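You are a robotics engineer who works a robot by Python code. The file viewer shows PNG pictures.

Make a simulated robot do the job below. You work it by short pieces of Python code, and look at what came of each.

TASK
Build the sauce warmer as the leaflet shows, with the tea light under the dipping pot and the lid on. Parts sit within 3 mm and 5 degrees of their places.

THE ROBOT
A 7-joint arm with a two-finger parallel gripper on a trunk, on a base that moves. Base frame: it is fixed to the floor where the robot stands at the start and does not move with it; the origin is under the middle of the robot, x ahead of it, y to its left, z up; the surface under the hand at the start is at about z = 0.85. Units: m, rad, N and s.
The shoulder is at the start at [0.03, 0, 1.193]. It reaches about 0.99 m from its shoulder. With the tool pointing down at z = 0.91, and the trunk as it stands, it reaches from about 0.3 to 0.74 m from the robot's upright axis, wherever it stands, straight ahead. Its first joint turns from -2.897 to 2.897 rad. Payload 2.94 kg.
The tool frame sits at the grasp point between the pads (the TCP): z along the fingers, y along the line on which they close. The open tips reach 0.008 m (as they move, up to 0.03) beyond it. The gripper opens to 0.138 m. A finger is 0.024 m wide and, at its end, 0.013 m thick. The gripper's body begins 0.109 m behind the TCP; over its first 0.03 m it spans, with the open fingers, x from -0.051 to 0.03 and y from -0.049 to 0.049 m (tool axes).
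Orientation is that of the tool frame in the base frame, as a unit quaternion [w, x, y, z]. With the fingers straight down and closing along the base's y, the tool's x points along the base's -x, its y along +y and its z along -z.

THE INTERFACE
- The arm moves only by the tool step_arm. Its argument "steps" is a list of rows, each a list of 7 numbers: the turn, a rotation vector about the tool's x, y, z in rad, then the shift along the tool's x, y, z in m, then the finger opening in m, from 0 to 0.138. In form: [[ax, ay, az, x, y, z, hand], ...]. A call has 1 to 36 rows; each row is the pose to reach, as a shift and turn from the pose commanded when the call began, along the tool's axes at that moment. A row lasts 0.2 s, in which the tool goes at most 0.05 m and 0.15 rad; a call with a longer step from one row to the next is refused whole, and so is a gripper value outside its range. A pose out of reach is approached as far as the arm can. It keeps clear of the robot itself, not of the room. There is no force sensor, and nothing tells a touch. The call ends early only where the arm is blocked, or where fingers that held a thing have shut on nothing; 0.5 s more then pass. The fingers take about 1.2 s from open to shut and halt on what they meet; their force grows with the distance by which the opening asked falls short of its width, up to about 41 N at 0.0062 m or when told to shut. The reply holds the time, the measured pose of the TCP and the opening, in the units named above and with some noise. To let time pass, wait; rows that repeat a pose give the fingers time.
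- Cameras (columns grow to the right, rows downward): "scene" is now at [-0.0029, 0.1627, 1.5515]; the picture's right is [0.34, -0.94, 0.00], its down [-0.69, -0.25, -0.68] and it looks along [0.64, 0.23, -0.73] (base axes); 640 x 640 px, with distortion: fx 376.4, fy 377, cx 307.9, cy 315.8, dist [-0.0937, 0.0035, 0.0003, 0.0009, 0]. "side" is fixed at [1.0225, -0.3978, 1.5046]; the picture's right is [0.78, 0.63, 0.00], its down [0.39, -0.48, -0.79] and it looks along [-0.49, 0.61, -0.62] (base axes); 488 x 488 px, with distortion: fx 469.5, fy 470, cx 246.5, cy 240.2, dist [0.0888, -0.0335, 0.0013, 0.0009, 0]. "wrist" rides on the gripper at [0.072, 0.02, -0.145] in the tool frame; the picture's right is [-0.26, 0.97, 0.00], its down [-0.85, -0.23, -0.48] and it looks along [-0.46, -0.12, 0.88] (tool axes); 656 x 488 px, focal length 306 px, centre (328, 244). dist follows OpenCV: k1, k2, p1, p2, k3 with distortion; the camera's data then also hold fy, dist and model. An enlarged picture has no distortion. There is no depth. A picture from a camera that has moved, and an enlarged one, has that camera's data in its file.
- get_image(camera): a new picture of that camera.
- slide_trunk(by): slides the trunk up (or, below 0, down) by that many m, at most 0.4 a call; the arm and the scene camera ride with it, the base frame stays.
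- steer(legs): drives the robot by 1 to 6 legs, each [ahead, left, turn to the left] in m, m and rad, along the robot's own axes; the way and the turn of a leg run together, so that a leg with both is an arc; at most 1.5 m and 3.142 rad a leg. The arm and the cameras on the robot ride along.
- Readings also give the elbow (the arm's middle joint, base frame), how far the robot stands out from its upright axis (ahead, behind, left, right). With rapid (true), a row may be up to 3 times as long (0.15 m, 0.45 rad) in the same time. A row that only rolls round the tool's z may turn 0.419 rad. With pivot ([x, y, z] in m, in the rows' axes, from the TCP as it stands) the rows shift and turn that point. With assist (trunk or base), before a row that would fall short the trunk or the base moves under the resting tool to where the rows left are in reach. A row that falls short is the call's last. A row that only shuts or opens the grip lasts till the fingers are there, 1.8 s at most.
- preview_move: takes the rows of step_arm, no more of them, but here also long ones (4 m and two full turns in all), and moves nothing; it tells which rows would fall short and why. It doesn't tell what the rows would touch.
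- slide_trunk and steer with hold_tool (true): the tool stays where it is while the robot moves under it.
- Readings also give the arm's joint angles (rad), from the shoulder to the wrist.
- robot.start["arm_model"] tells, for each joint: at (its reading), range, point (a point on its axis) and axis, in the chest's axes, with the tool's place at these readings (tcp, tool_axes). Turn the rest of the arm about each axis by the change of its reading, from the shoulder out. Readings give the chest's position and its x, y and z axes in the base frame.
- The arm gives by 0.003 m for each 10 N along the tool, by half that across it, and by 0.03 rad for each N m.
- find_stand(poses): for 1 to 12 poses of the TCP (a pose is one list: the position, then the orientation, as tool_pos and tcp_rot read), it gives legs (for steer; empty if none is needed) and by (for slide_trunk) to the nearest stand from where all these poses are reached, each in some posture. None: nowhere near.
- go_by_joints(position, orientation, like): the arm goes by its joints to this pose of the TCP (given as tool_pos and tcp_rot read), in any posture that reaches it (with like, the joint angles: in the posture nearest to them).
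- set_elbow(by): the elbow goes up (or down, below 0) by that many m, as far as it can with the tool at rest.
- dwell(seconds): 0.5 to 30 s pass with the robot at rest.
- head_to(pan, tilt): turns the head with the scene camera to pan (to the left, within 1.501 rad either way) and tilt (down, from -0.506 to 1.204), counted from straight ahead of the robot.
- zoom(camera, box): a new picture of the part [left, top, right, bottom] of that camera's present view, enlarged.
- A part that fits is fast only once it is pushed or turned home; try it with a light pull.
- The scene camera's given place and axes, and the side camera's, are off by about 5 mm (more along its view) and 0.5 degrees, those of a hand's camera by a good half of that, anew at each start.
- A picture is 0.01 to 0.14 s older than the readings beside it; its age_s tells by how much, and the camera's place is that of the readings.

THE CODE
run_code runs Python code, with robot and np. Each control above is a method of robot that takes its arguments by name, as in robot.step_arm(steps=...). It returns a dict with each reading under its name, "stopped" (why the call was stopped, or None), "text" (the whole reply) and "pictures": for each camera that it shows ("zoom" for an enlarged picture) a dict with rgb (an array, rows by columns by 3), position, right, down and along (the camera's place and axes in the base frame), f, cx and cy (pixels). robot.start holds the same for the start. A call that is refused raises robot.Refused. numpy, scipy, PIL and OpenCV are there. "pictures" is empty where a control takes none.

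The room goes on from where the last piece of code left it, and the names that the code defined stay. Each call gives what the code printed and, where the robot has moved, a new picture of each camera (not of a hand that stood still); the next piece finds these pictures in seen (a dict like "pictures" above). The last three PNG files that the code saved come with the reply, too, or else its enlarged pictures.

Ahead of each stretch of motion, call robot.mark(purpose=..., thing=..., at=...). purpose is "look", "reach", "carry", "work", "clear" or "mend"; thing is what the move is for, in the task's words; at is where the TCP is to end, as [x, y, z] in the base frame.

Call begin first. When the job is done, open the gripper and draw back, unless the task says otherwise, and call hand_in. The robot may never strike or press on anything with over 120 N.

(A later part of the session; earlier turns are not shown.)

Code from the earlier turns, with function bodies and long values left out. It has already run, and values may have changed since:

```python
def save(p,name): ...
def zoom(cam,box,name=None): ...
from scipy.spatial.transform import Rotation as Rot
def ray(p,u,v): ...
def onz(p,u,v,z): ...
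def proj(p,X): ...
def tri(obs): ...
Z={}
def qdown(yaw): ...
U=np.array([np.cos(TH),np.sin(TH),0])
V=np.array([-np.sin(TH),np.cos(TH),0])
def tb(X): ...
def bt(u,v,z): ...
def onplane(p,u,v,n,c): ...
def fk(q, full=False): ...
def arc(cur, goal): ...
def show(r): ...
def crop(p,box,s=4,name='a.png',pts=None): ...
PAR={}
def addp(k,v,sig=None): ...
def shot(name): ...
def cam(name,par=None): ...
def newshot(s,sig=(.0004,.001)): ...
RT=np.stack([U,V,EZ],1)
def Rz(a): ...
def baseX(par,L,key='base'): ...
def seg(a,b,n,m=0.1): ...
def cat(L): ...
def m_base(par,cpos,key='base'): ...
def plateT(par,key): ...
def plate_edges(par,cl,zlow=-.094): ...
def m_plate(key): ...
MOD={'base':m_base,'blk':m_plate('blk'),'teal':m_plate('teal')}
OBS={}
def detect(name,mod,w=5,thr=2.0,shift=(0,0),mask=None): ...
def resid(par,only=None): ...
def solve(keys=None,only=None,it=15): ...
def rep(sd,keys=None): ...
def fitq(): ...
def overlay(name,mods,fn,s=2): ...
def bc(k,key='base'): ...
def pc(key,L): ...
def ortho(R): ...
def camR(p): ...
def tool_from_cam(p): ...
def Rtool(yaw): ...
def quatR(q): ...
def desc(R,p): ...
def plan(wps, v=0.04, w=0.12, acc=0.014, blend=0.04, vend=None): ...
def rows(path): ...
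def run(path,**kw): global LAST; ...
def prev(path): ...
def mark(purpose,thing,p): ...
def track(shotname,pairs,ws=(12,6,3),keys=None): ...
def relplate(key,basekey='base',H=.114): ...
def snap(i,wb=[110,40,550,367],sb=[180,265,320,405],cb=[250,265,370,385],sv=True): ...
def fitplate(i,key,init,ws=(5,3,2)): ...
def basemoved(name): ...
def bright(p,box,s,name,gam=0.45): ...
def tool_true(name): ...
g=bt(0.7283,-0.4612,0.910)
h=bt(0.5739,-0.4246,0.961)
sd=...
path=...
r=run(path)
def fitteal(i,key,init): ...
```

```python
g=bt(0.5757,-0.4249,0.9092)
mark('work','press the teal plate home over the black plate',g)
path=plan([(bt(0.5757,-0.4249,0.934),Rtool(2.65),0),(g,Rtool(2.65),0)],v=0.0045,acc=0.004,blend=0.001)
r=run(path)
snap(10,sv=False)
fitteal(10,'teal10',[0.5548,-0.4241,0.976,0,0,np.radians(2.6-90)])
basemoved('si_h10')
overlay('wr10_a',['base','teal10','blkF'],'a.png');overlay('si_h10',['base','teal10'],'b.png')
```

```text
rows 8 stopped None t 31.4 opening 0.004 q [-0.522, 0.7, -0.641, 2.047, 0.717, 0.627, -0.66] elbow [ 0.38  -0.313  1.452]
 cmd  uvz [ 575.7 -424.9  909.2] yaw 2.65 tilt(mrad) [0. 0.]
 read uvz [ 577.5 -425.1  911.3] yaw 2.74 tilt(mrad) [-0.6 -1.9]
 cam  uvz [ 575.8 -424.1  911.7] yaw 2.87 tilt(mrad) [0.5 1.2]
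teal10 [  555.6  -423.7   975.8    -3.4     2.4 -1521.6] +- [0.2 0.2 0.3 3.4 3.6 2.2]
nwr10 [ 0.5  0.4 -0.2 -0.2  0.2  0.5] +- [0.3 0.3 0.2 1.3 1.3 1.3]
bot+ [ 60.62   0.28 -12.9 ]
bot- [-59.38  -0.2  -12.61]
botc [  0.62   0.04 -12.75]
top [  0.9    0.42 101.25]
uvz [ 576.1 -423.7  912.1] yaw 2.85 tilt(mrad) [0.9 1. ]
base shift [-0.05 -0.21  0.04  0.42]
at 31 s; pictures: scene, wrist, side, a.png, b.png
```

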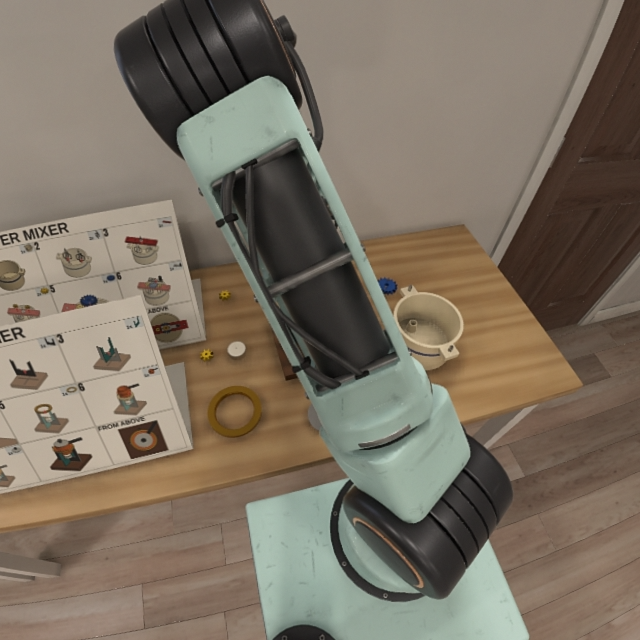

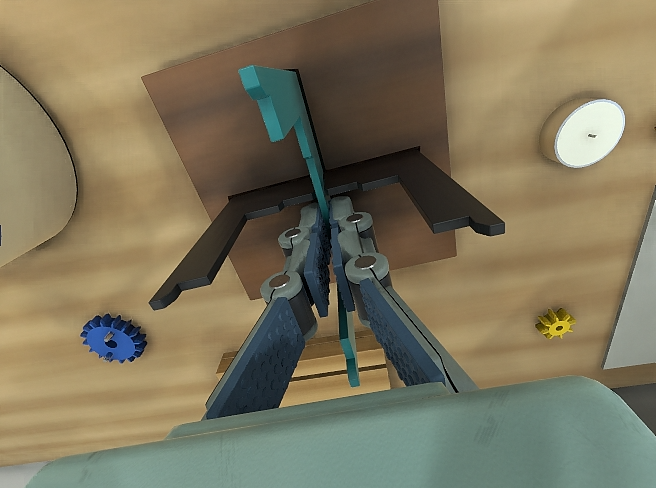

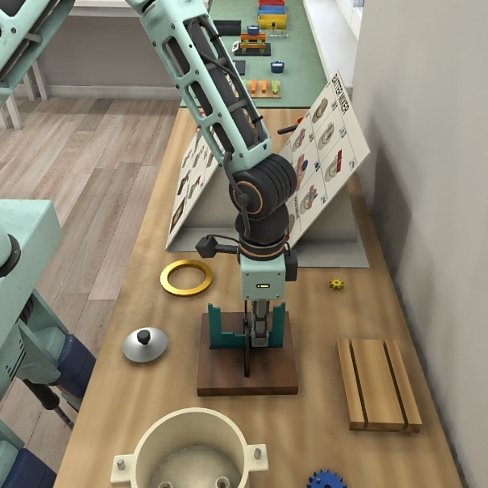

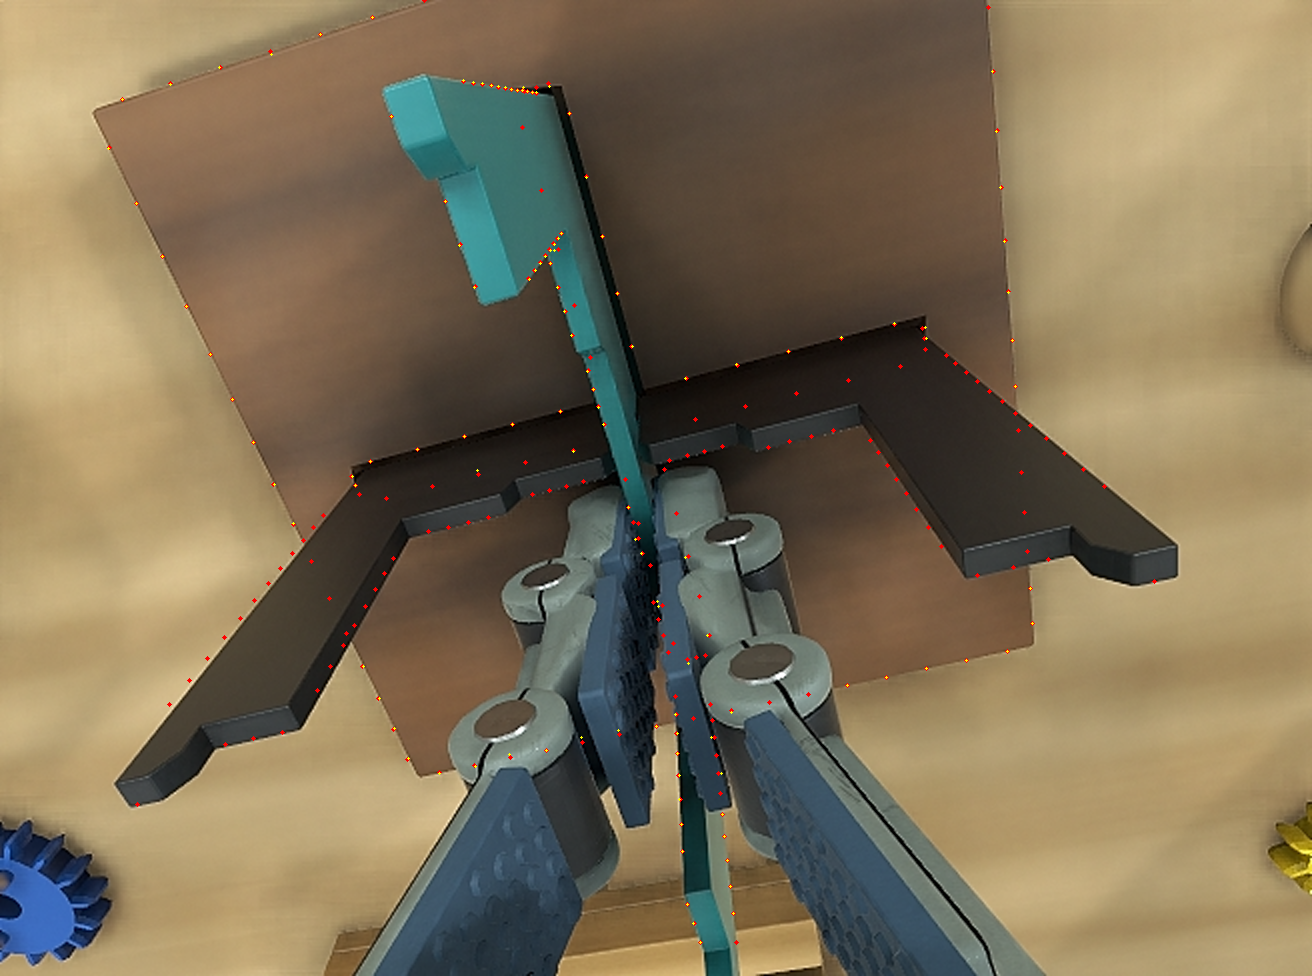

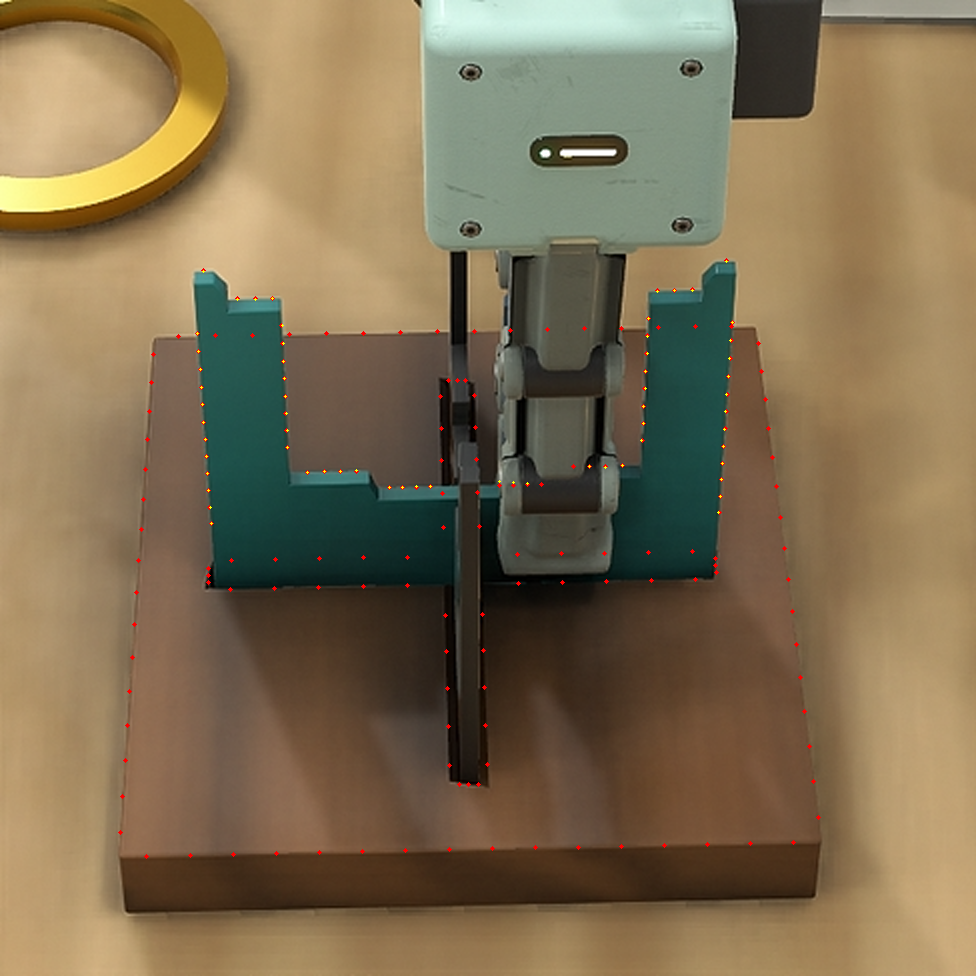

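```python
def m_circ(key,n=48,rk=None):
    def f(par,cpos):
        b=par[key];a=np.arange(n)*2*np.pi/n
        R=RT@Rot.from_rotvec([b[4],b[5],0]).as_matrix()
        X=np.stack([np.cos(a),np.sin(a),0*a],1)*b[3];T=np.stack([-np.sin(a),np.cos(a),0*a],1)
        return X@R.T+bt(*b[:3]),T@R.T
    return f
def fitcirc(key,init,names,ws=(8,5,3),sig=[.01,.01,.01,.005,.002,.002],extra=[],mask=None):
    addp(key,list(init)+[0,0],sig);MOD[key]=m_circ(key)
    sd=track('x',[(n,key,mask) for n in names],ws=ws,keys=[key]+extra);rep(sd,[key])
    for n in names:
        idx,pts,nn,cp=OBS[(n,key)]
        if len(idx): X,T=MOD[key](PAR,cp);e=((proj(cam(n),X[idx])-pts)*nn).sum(1);print('  ',n,len(idx),round(np.median(abs(e)),2),end='')
    print()
Z['wr10_tea']=zoom('wrist',[506,75,656,187])
X,e=tri([(cam('sc_ring'),202,127),(cam('si_ring'),415,244),(cam('sc1_ring'),318,82),(cam('wr1_tea'),279,245)]);print(tb(X),e)
fitcirc('tea',list(tb(X))+[.019],['sc_ring','si_ring','sc1_ring','wr1_tea','wr10_tea'])
X,e=tri([(cam('sc_ring'),322,444),(cam('si_ring'),134,219),(cam('sc1_ring'),303,451),(cam('wr_ring'),308,246)]);print(tb(X),e)
print(np.linalg.norm(onz(cam('sc1_ring'),465,430,X[2])-X))
fitcirc('ring',list(tb(X))+[.052],['sc_ring','si_ring','sc1_ring','wr_ring'])
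fitcirc('ringi',list(PAR['ring'][:3])+[.039],['sc_ring','si_ring','sc1_ring','wr_ring'])
X,e=tri([(cam('sc_lid'),311,316),(cam('si_lid'),245,241),(cam('wr_lid'),321,248)]);print(tb(X),e)
fitcirc('lid',list(tb(X))+[.035],['sc_lid','si_lid','wr_lid','sc1_lid'])
X,e=tri([(cam('sc_lid'),335,274),(cam('si_lid'),232,177),(cam('wr_lid'),323,294)]);print('knob',tb(X),e)
print('table',tb(onplane(cam('si_base'),34,428,V,PAR['base'][1]-.0815)),tb(onplane(cam('sc1_base'),156,565,U,0.4735)))
overlay('wr10_tea',['tea'],'a.png');overlay('sc1_ring',['tea','ring','ringi'],'b.png');overlay('si_lid',['lid'],'c.png')
```

```text
[ 0.564  -0.2629  0.8689] [0.1, 0.1, 0.2, 0.2]
tea [ 564.  -263.1  869.2   18.     0.4   -0.2] +- [0.1 0.1 0.1 0.  1.9 1.9]
   sc_ring 47 0.52   si_ring 48 0.19   sc1_ring 43 0.69   wr1_tea 47 0.6   wr10_tea 37 0.29
[ 0.4306 -0.2395  0.8607] [0.8, 0.4, 0.4, 0.8]
0.052453471539922324
ring [ 431.2 -240.2  862.    52.     0.3    0.4] +- [0.1 0.1 0.1 0.1 1.7 1.8]
   sc_ring 48 0.24   si_ring 48 0.46   sc1_ring 48 0.7   wr_ring 45 0.26
ringi [ 431.4 -240.3  862.1   38.8    0.4    0.5] +- [0.1 0.1 0.2 0.1 1.8 1.9]
   sc_ring 46 0.26   si_ring 45 0.38   sc1_ring 42 0.98   wr_ring 43 0.4
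[ 0.3813 -0.4112  0.8608] [0.6, 0.3, 0.5]
lid [ 381.6 -411.2  861.7   37.1   -0.9    0.1] +- [0.1 0.1 0.1 0.  1.8 1.9]
   sc_lid 48 0.68   si_lid 43 0.13   wr_lid 48 0.24   sc1_lid 48 0.21
knob [ 0.3819 -0.411   0.8875] [0.6, 0.3, 0.4]
table [ 0.4809 -0.5056  0.8543] [ 0.4735 -0.3495  0.8537]
at 31 s; pictures: a.png, b.png, c.png
```

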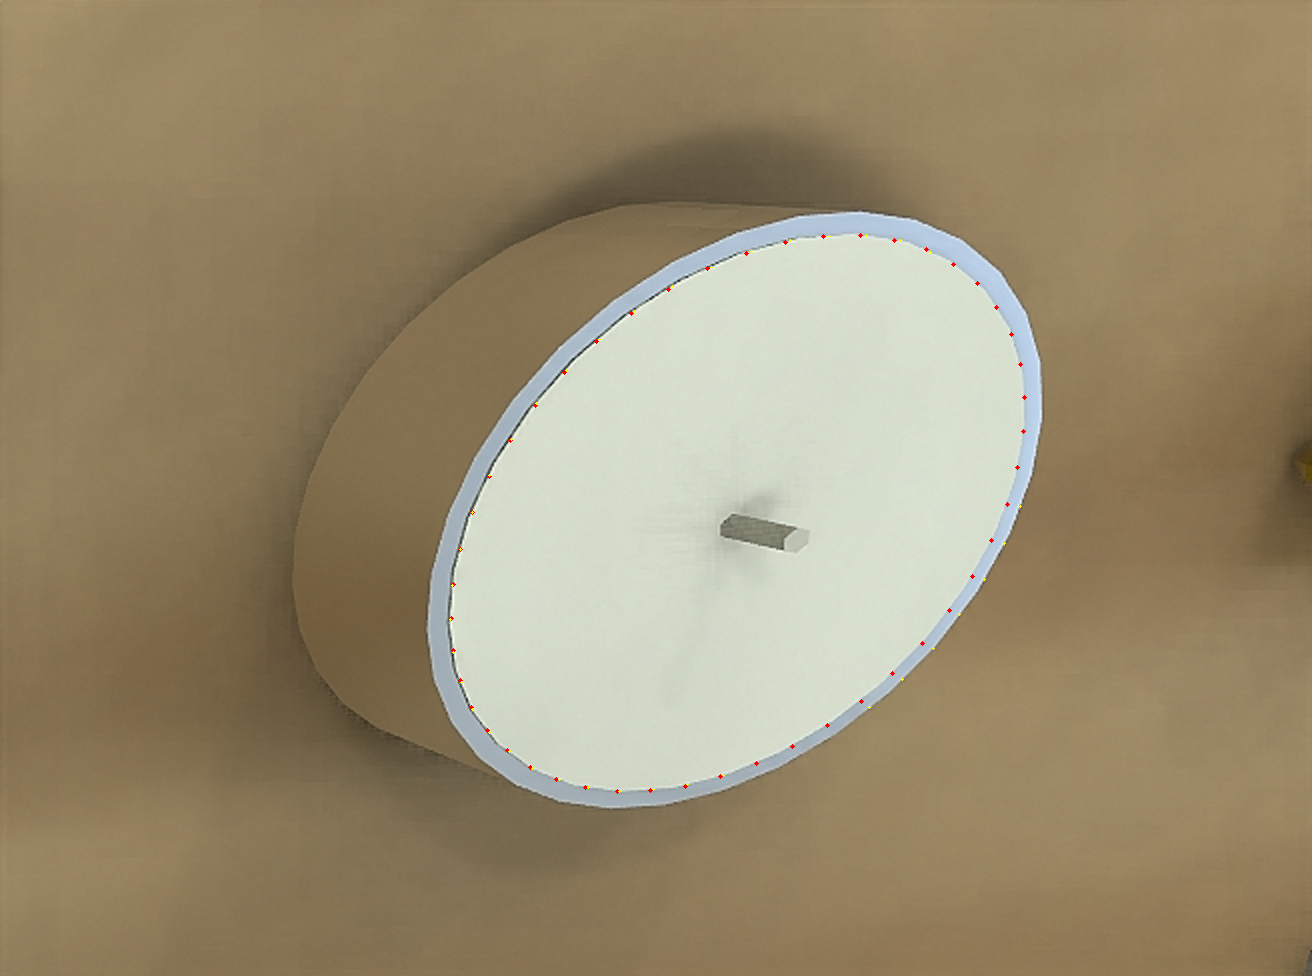

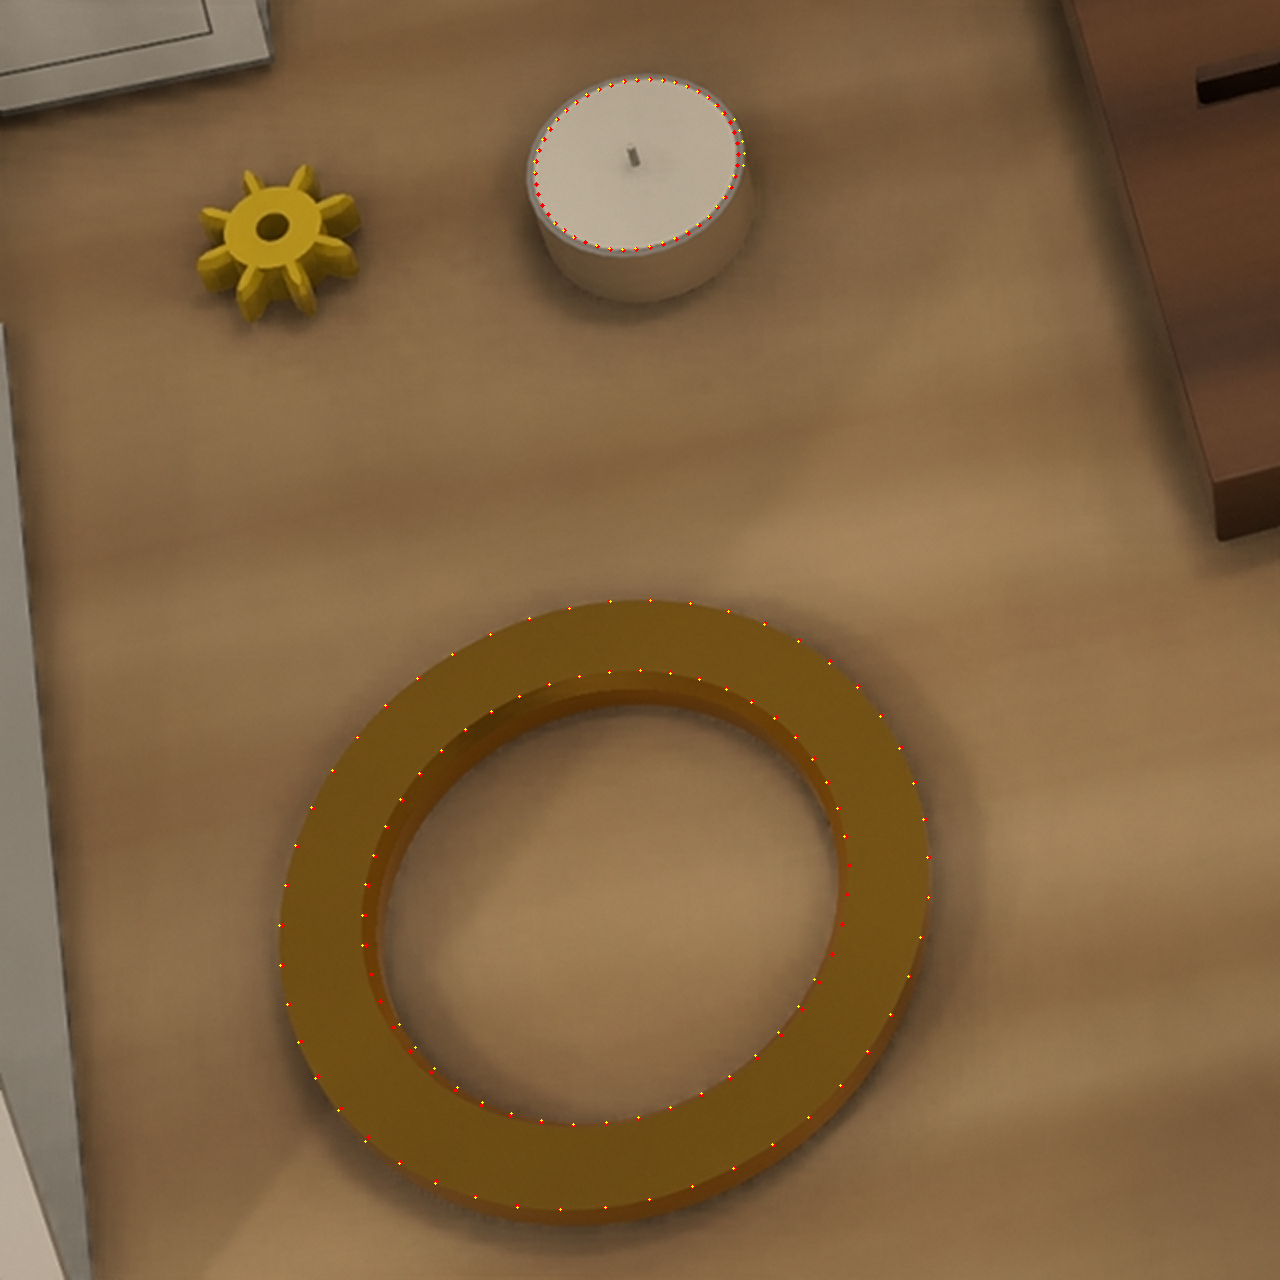

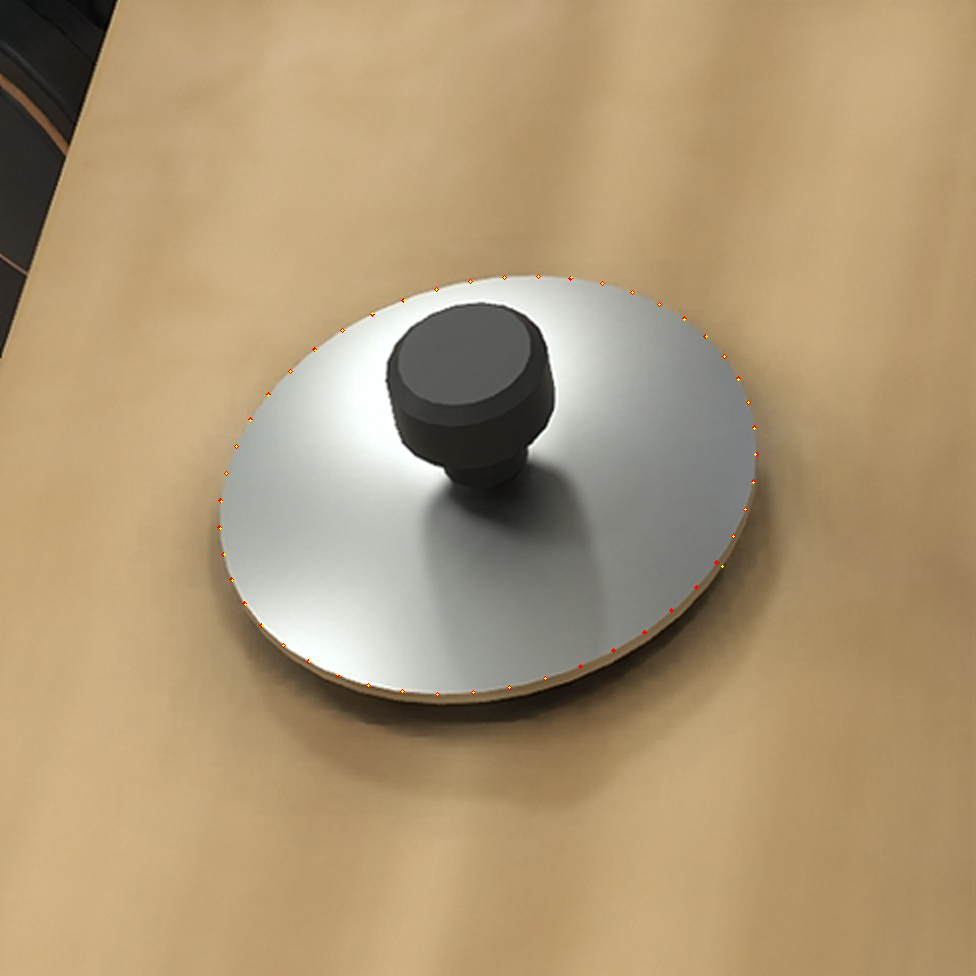

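```python
up=bt(0.5752,-0.4249,0.9115)
mark('clear','teal plate of the sauce warmer',up)
r=run([(up,Rtool(2.65),0.0),(up,Rtool(2.65),0.02)])
g=bt(0.5636,-0.2637,0.8865)
mark('reach','tea light',g)
path=plan([(bt(0.5760,-0.4249,0.96),Rtool(2.65),0.02),(bt(0.5760,-0.4249,1.035),Rtool(5),0.03),(bt(0.568,-0.33,1.03),Rtool(30),0.055),(bt(0.5636,-0.2637,0.99),Rtool(47.6),0.06),(bt(0.5636,-0.2637,0.915),Rtool(47.6),0.06)],v=0.035,acc=0.01,blend=[0.01,0.035,0.04,0.04])
r=run(path)
Z['wr11_a']=zoom('wrist',[190,90,470,298],'a.png');Z['si_h11']=zoom('side',[190,230,310,350],'b.png');Z['si_b11']=zoom('side',[180,265,320,405],'c.png')
```

```text
rows 2 stopped None t 32.2 opening 0.0201 q [-0.524, 0.696, -0.641, 2.053, 0.716, 0.625, -0.66] elbow [ 0.38  -0.314  1.452]
 cmd  uvz [ 575.2 -424.9  911.5] yaw 2.65 tilt(mrad) [0. 0.]
 read uvz [ 576.3 -424.9  910.1] yaw 2.74 tilt(mrad) [-0.6 -1.9]
 cam  uvz [ 576.2 -423.3  911.8] yaw 2.84 tilt(mrad) [ 1.2 -1.3]
rows 15 stopped None t 35.6 opening 0.0588 q [-0.77, 0.672, -0.496, 1.986, 0.532, 0.618, -0.911] elbow [ 0.338 -0.261  1.458]
 cmd  uvz [ 563.6 -263.7  915. ] yaw 47.60 tilt(mrad) [0. 0.]
 read uvz [ 564.6 -264.6  916.1] yaw 47.72 tilt(mrad) [-4.3  3.6]
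 cam  uvz [ 563.4 -263.9  916.2] yaw 47.60 tilt(mrad) [-4.1  4. ]
at 36 s; pictures: scene, wrist, side, a.png, b.png, c.png
```

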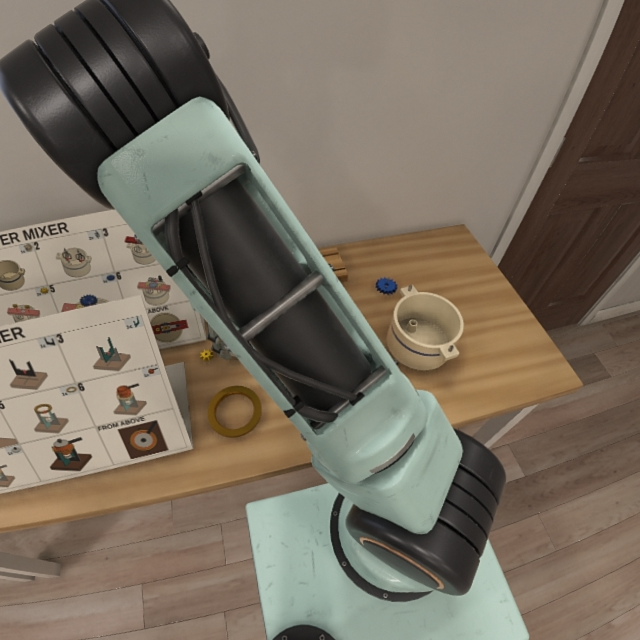

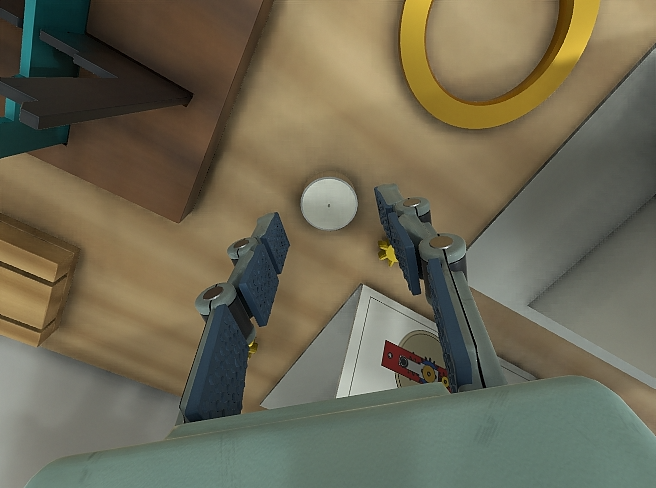

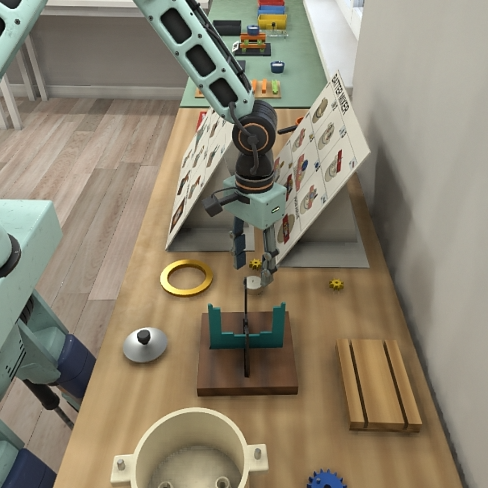

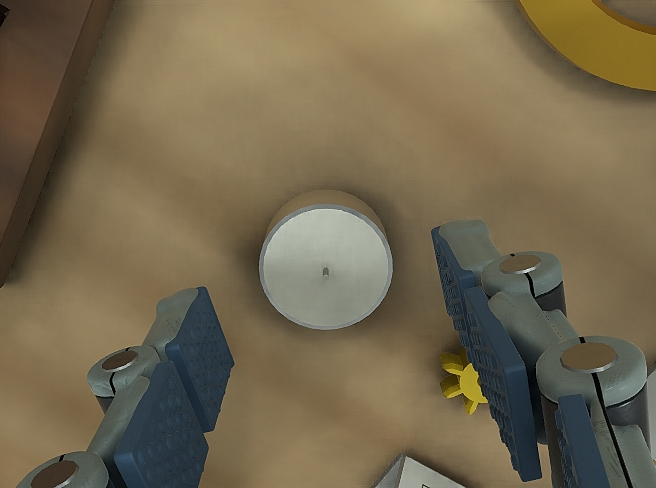

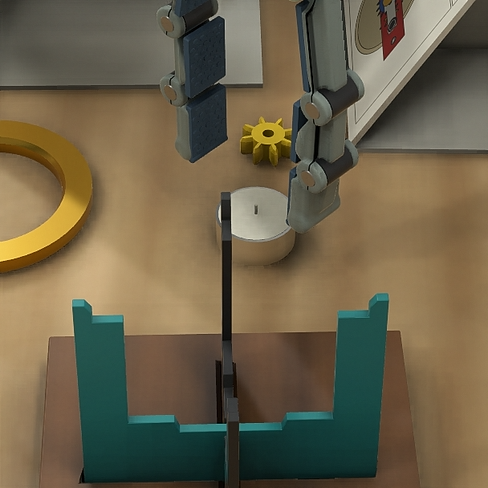

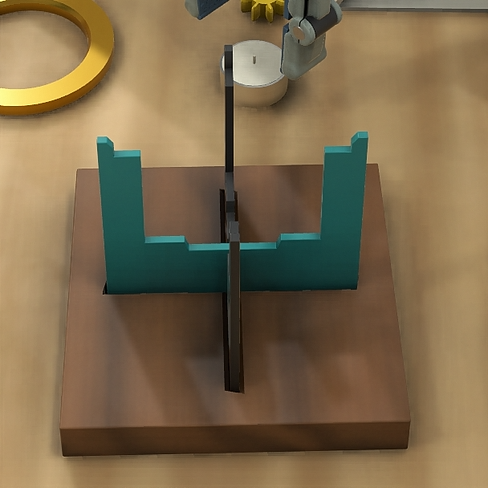

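```python
newshot('wr11',(.0008,.0015))
Z['wr11_b']=zoom('wrist',[0,0,320,238]);Z['wr11_c']=zoom('wrist',[380,0,620,179])
rep(track('wr11',[('wr11_a','tea'),('wr11_c','ring'),('wr11_b','base')],ws=(5,3,2)))
R,p=tool_true('wr11_a');print(desc(R,p),'tea in tool',np.round(R.T@(bt(*PAR['tea'][:3])-p)*1000,1))
for nm,w_,s_ in [('cap-1',(119,360),(307,176)),('cap-2',(54,474),(310,108)),('tip+ near',(433,229),(192,163)),('tip- near',(205,287),(288,222))]:
    X,e=tri([(cam('wr11_a'),*w_),(cam('si_h11'),*s_)]);print(nm,np.round(tb(X)*1000,1),e,np.round(R.T@(X-p)*1000,1))
```

```text
nwr11 [ 0.2  1.   0.7 -0.8  0.   0.4] +- [0.2 0.3 0.2 1.3 1.1 0.6]
uvz [ 564.4 -263.   916.1] yaw 47.58 tilt(mrad) [-3.5  3.5] tea in tool [ 0.1  0.2 46.9]
cap-1 [ 586.6 -301.5  928.1] [0.3, 0.3] [ 13.5 -42.4 -11.9]
cap-2 [ 587. -302.  968.] [0.3, 0.3] [ 13.8 -43.  -51.8]
tip+ near [ 533.4 -250.7  890. ] [0.3, 0.3] [11.7 31.1 26.2]
tip- near [ 578.7 -291.2  890.1] [0.4, 0.4] [ 11.1 -29.6  26.1]
at 36 s; pictures: 136_zoom.png, 137_zoom.png
```

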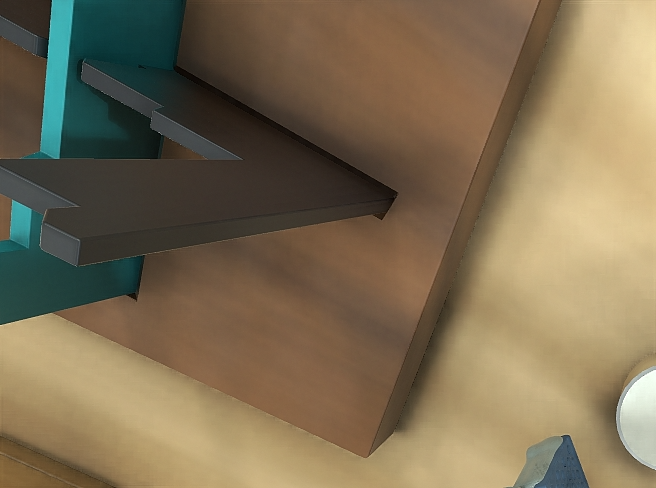

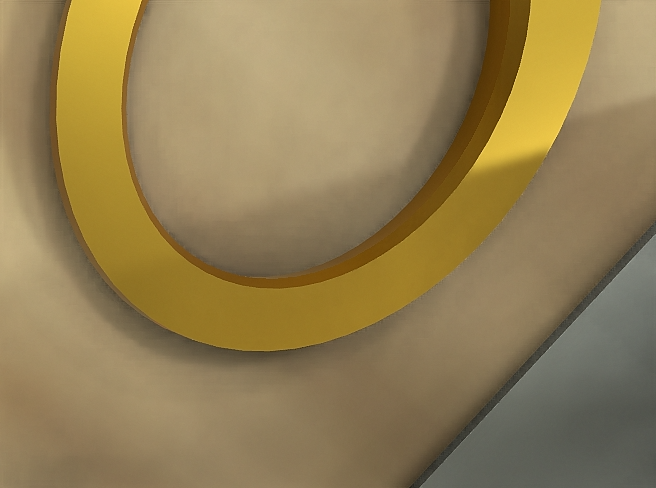

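```python
g=bt(0.5636,-0.2637,0.885)
mark('reach','tea light',g)
path=plan([(g,Rtool(47.6),0.052)],v=0.02,acc=0.01,vend=0.005)
path.append((g,Rtool(47.6),0.034))
r=run(path)
assert 0.035<r['opening']<0.041
c=[0.5547,-0.4248]
mark('carry','tea light',bt(*c,0.9335))
path=plan([(bt(0.5636,-0.2637,1.035),Rtool(47.6),0.034),(bt(*c,1.035),Rtool(47.6),0.034),(bt(*c,0.945),Rtool(47.6),0.034)],v=0.035,acc=0.008,vend=0.005,blend=[0.06,0.025])
r=run(path)
snap(12)
```

```text
rows 6 stopped None t 37.7 opening 0.038 q [-0.714, 0.731, -0.433, 1.981, 0.576, 0.552, -0.953] elbow [ 0.358 -0.259  1.442]
 cmd  uvz [ 563.6 -263.7  885. ] yaw 47.60 tilt(mrad) [0. 0.]
 read uvz [ 565.5 -264.5  885.2] yaw 47.56 tilt(mrad) [3.8 2.3]
 cam  uvz [ 564.5 -263.8  886. ] yaw 47.57 tilt(mrad) [3.5 1.1]
rows 17 stopped None t 41.5 opening 0.038 q [-0.496, 0.552, -0.593, 2.121, 0.529, 0.616, -1.302] elbow [ 0.348 -0.338  1.484]
 cmd  uvz [ 554.7 -424.8  945. ] yaw 47.60 tilt(mrad) [0. 0.]
 read uvz [ 555.2 -424.   943.4] yaw 47.56 tilt(mrad) [0. 0.]
 cam  uvz [ 553.7 -424.4  945.1] yaw 47.61 tilt(mrad) [-1.3  2.2]
at 41 s; pictures: scene, wrist, side, a.png, b.png, c.png
```

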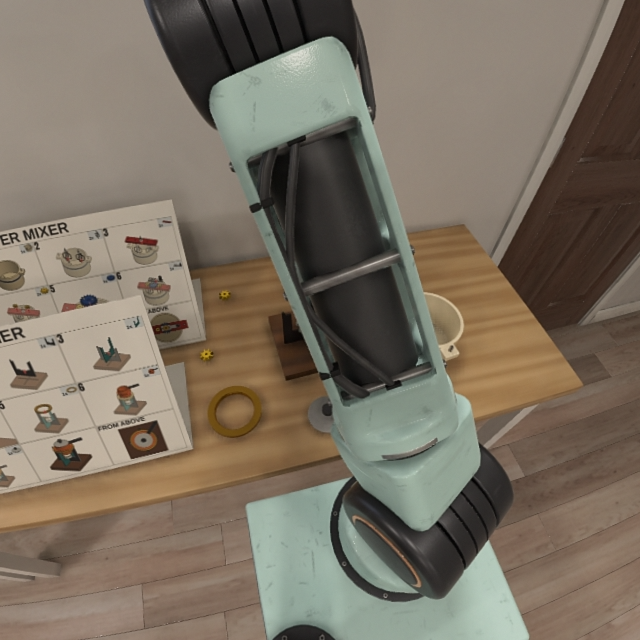

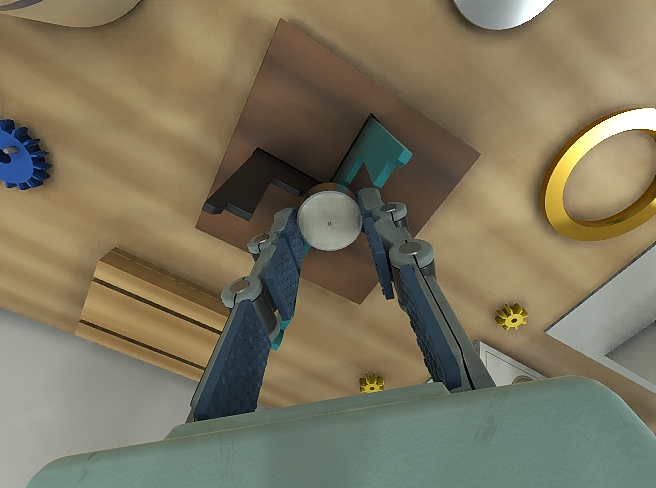

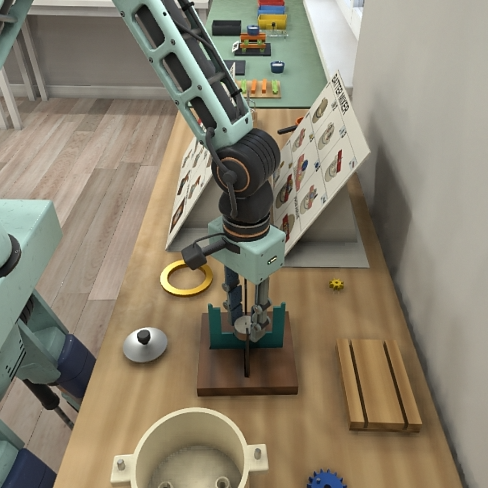

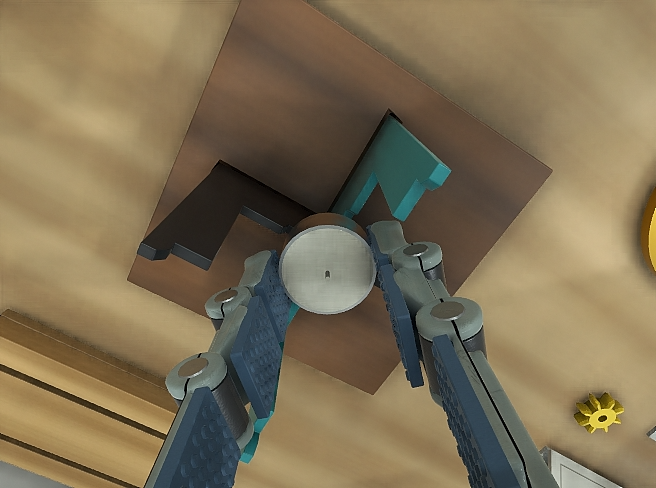

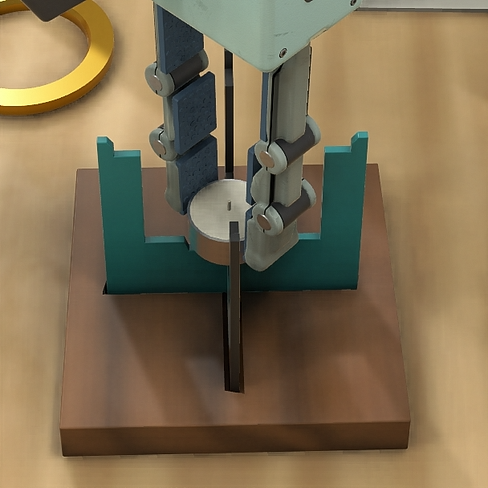

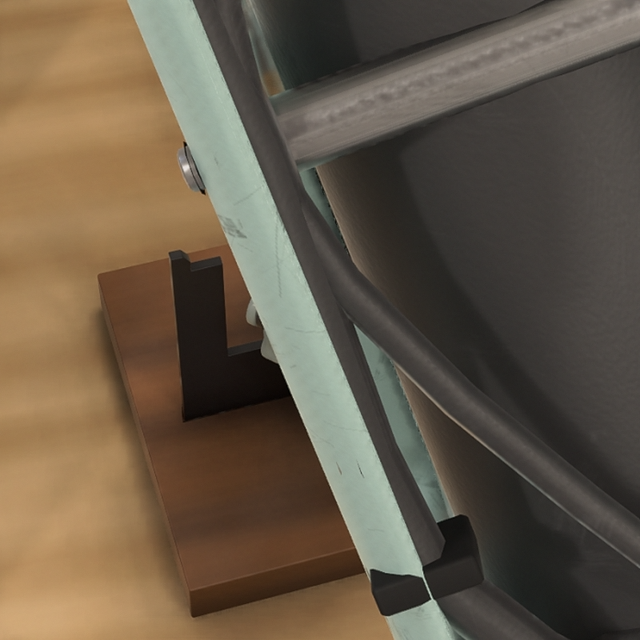

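```python
Z['wr12_t']=zoom('wrist',[270,170,390,259]);Z['si_t12']=zoom('side',[205,285,286,366])
track('wr12',[('wr12_a','base')],ws=(7,4,2.5))
addp('tealF',PAR['teal10'].copy(),[.003,.003,.003,.03,.01,.02]);MOD['tealF']=m_plate('tealF')
addp('blkG',PAR['blkF'].copy(),[.003,.003,.003,.03,.01,.02]);MOD['blkG']=m_plate('blkG')
sd=track('x',[('wr12_a','tealF'),('wr12_a','blkG'),('si_b11','tealF'),('si_b11','blkG')],ws=(4,2),keys=['tealF','blkG','nwr12']);rep(sd)
X,e=tri([(cam('wr12_a'),327,271),(cam('si_h12'),230,210)]);print(tb(X),e)
fitcirc('tea12',list(tb(X))+[.018],['wr12_t','si_t12'],ws=(3,2),sig=[.003,.003,.003,.0001,.03,.03])
print(desc(*tool_true('wr12_a')))
overlay('wr12_t',['tea12'],'a.png');overlay('si_t12',['tea12','tealF'],'b.png')
```

```text
tealF [  555.6  -424.1   975.6     3.1     2.5 -1522.1] +- [0.2 0.3 0.4 4.  4.  3. ]
blkG [ 555.2 -423.8  975.2    0.1   -1.    47.5] +- [0.2 0.3 0.6 4.  5.5 2.1]
nwr12 [-0.6  1.1  0.5 -0.8 -0.4  0.3] +- [0.3 0.3 0.3 1.2 1.3 1.2]
[ 0.5541 -0.4247  0.9282] [0.3, 0.3]
tea12 [ 554.  -424.5  928.7   18.    -5.6   -2.9] +- [0.1 0.1 0.2 0.  8.1 8.4]
   wr12_t 46 0.2   si_t12 30 0.55
uvz [ 555.1 -424.3  945.3] yaw 47.59 tilt(mrad) [-1.1  1.4]
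at 41 s; pictures: a.png, b.png
```

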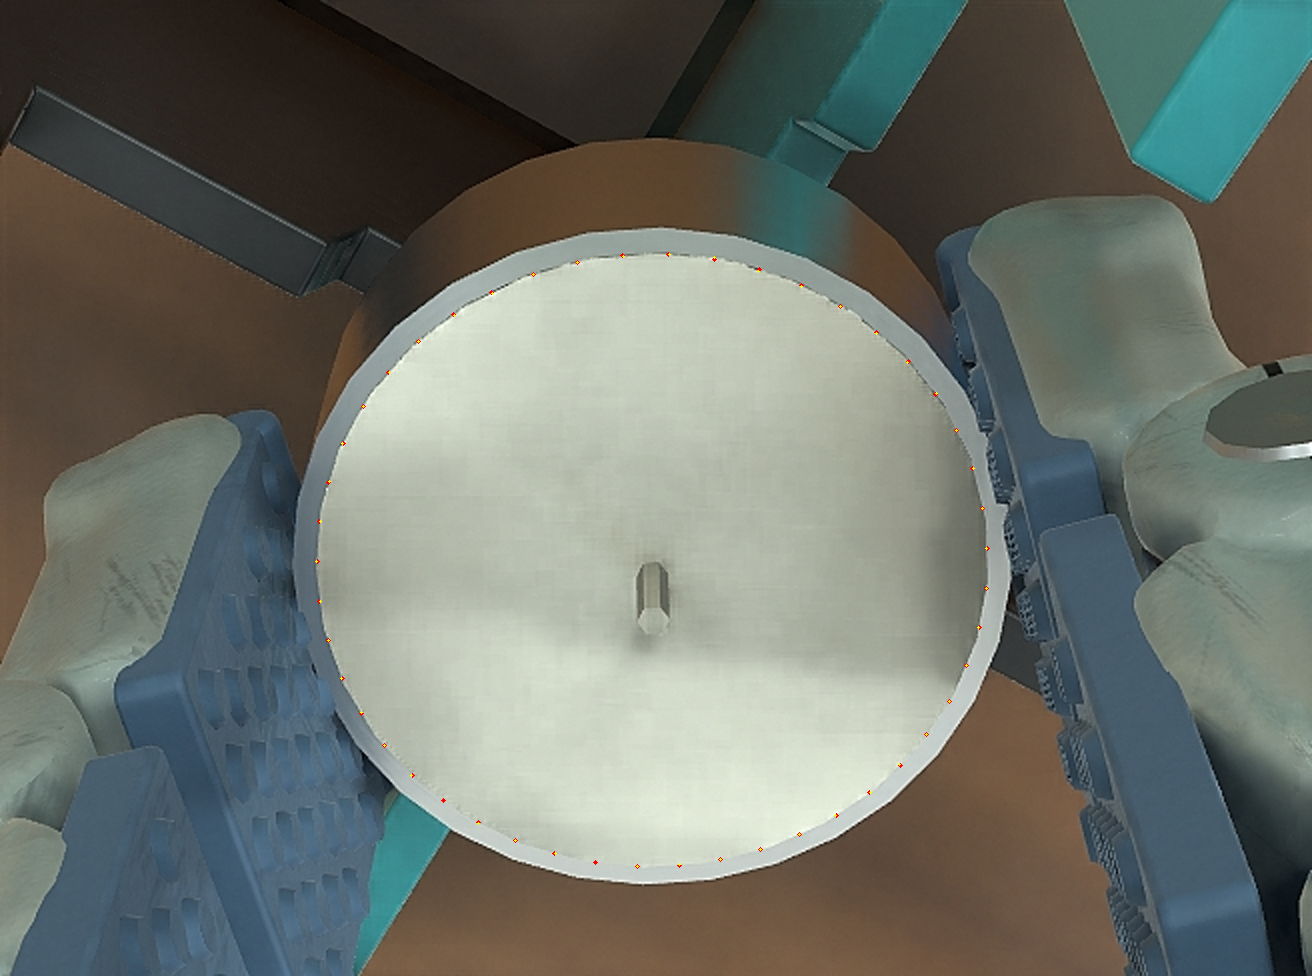

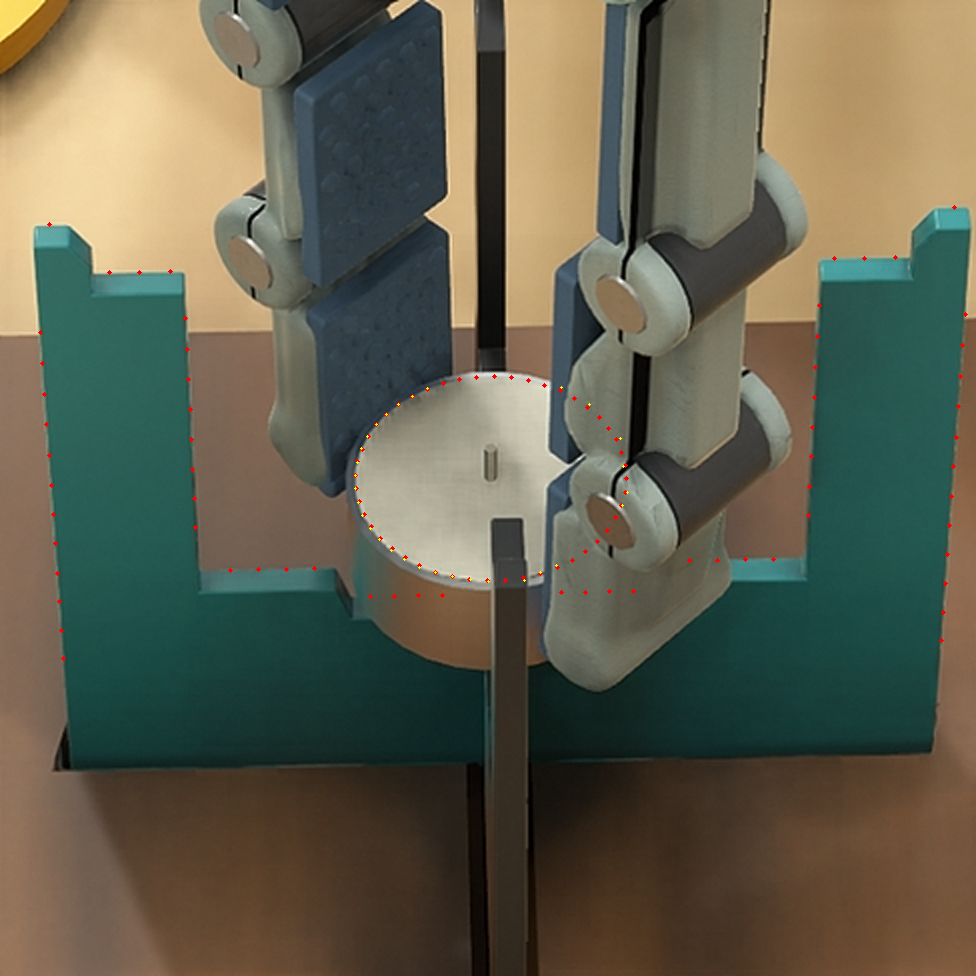

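```python
c=[0.5557,-0.4245]
mark('carry','tea light',bt(*c,0.9332))
path=plan([(bt(*c,0.942),Rtool(47.6),0.034),(bt(*c,0.9332),Rtool(47.6),0.034)],v=0.004,acc=0.004,blend=0.001)
r=run(path)
snap(13,sv=False);Z['wr13_t']=zoom('wrist',[270,170,390,259]);Z['si_t13']=zoom('side',[205,285,286,366])
track('wr13',[('wr13_a','base'),('wr13_a','tealF'),('wr13_a','blkG')],ws=(7,4,2.5))
fitcirc('tea13',[.5551,-.4241,.9175,.018],['wr13_t','si_t13'],ws=(5,3,2),sig=[.003,.003,.003,.0001,.03,.03])
overlay('wr13_t',['tea13'],'a.png',1);overlay('si_t13',['tea13','tealF'],'b.png')
def intool(name,u,v,n,c):
    R,p=tool_true(name);o,d=ray(cam(name),u,v);o=R.T@(o-p);d=R.T@d;n=np.array(n,float);return o+d*(c-o@n)/(d@n)
for n,uv in [('wr4_a',(274,288)),('wr4_a',(364,265)),('wr2_f',(140,200)),('wr2_f',(483,116)),('wr11_a',(119,360)),('wr11_a',(519,263))]:
    print(n,np.round(intool(n,*uv,[1,0,0],.0134)*1000,1))
Z['wr1_fL']=Z['wr_fL'];Z['wr1_fR']=Z['wr_fR']
for n,uv in [('wr1_fL',(343,131)),('wr1_fR',(250,224))]: print(n,np.round(intool(n,*uv,[1,0,0],.0134)*1000,1))
```

```text
rows 4 stopped None t 42.4 opening 0.038 q [-0.476, 0.578, -0.567, 2.114, 0.548, 0.599, -1.314] elbow [ 0.355 -0.336  1.478]
 cmd  uvz [ 555.7 -424.5  933.2] yaw 47.60 tilt(mrad) [0. 0.]
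 read uvz [ 557.6 -424.8  934. ] yaw 47.56 tilt(mrad) [0. 0.]
 cam  uvz [ 557.7 -423.8  937. ] yaw 47.59 tilt(mrad) [ 1.6 -1.7]
tea13 [ 555.2 -423.7  918.3   18.   -10.5   22.1] +- [ 0.1  0.1  0.3  0.1 14.9 20.3]
   wr13_t 17 0.73   si_t13 23 0.49
wr4_a [ 13.4 -14.1 -13.8]
wr4_a [ 13.4  16.1 -12.9]
wr2_f [ 13.4 -28.6 -11. ]
wr2_f [ 13.4  29.9 -10.8]
wr11_a [ 13.4 -42.7 -11. ]
wr11_a [ 13.4  43.9 -11.2]
wr1_fL [ 13.4  83.1 -32.1]
wr1_fR [ 13.4 -81.6 -32.3]
at 42 s; pictures: scene, wrist, side, a.png, b.png
```

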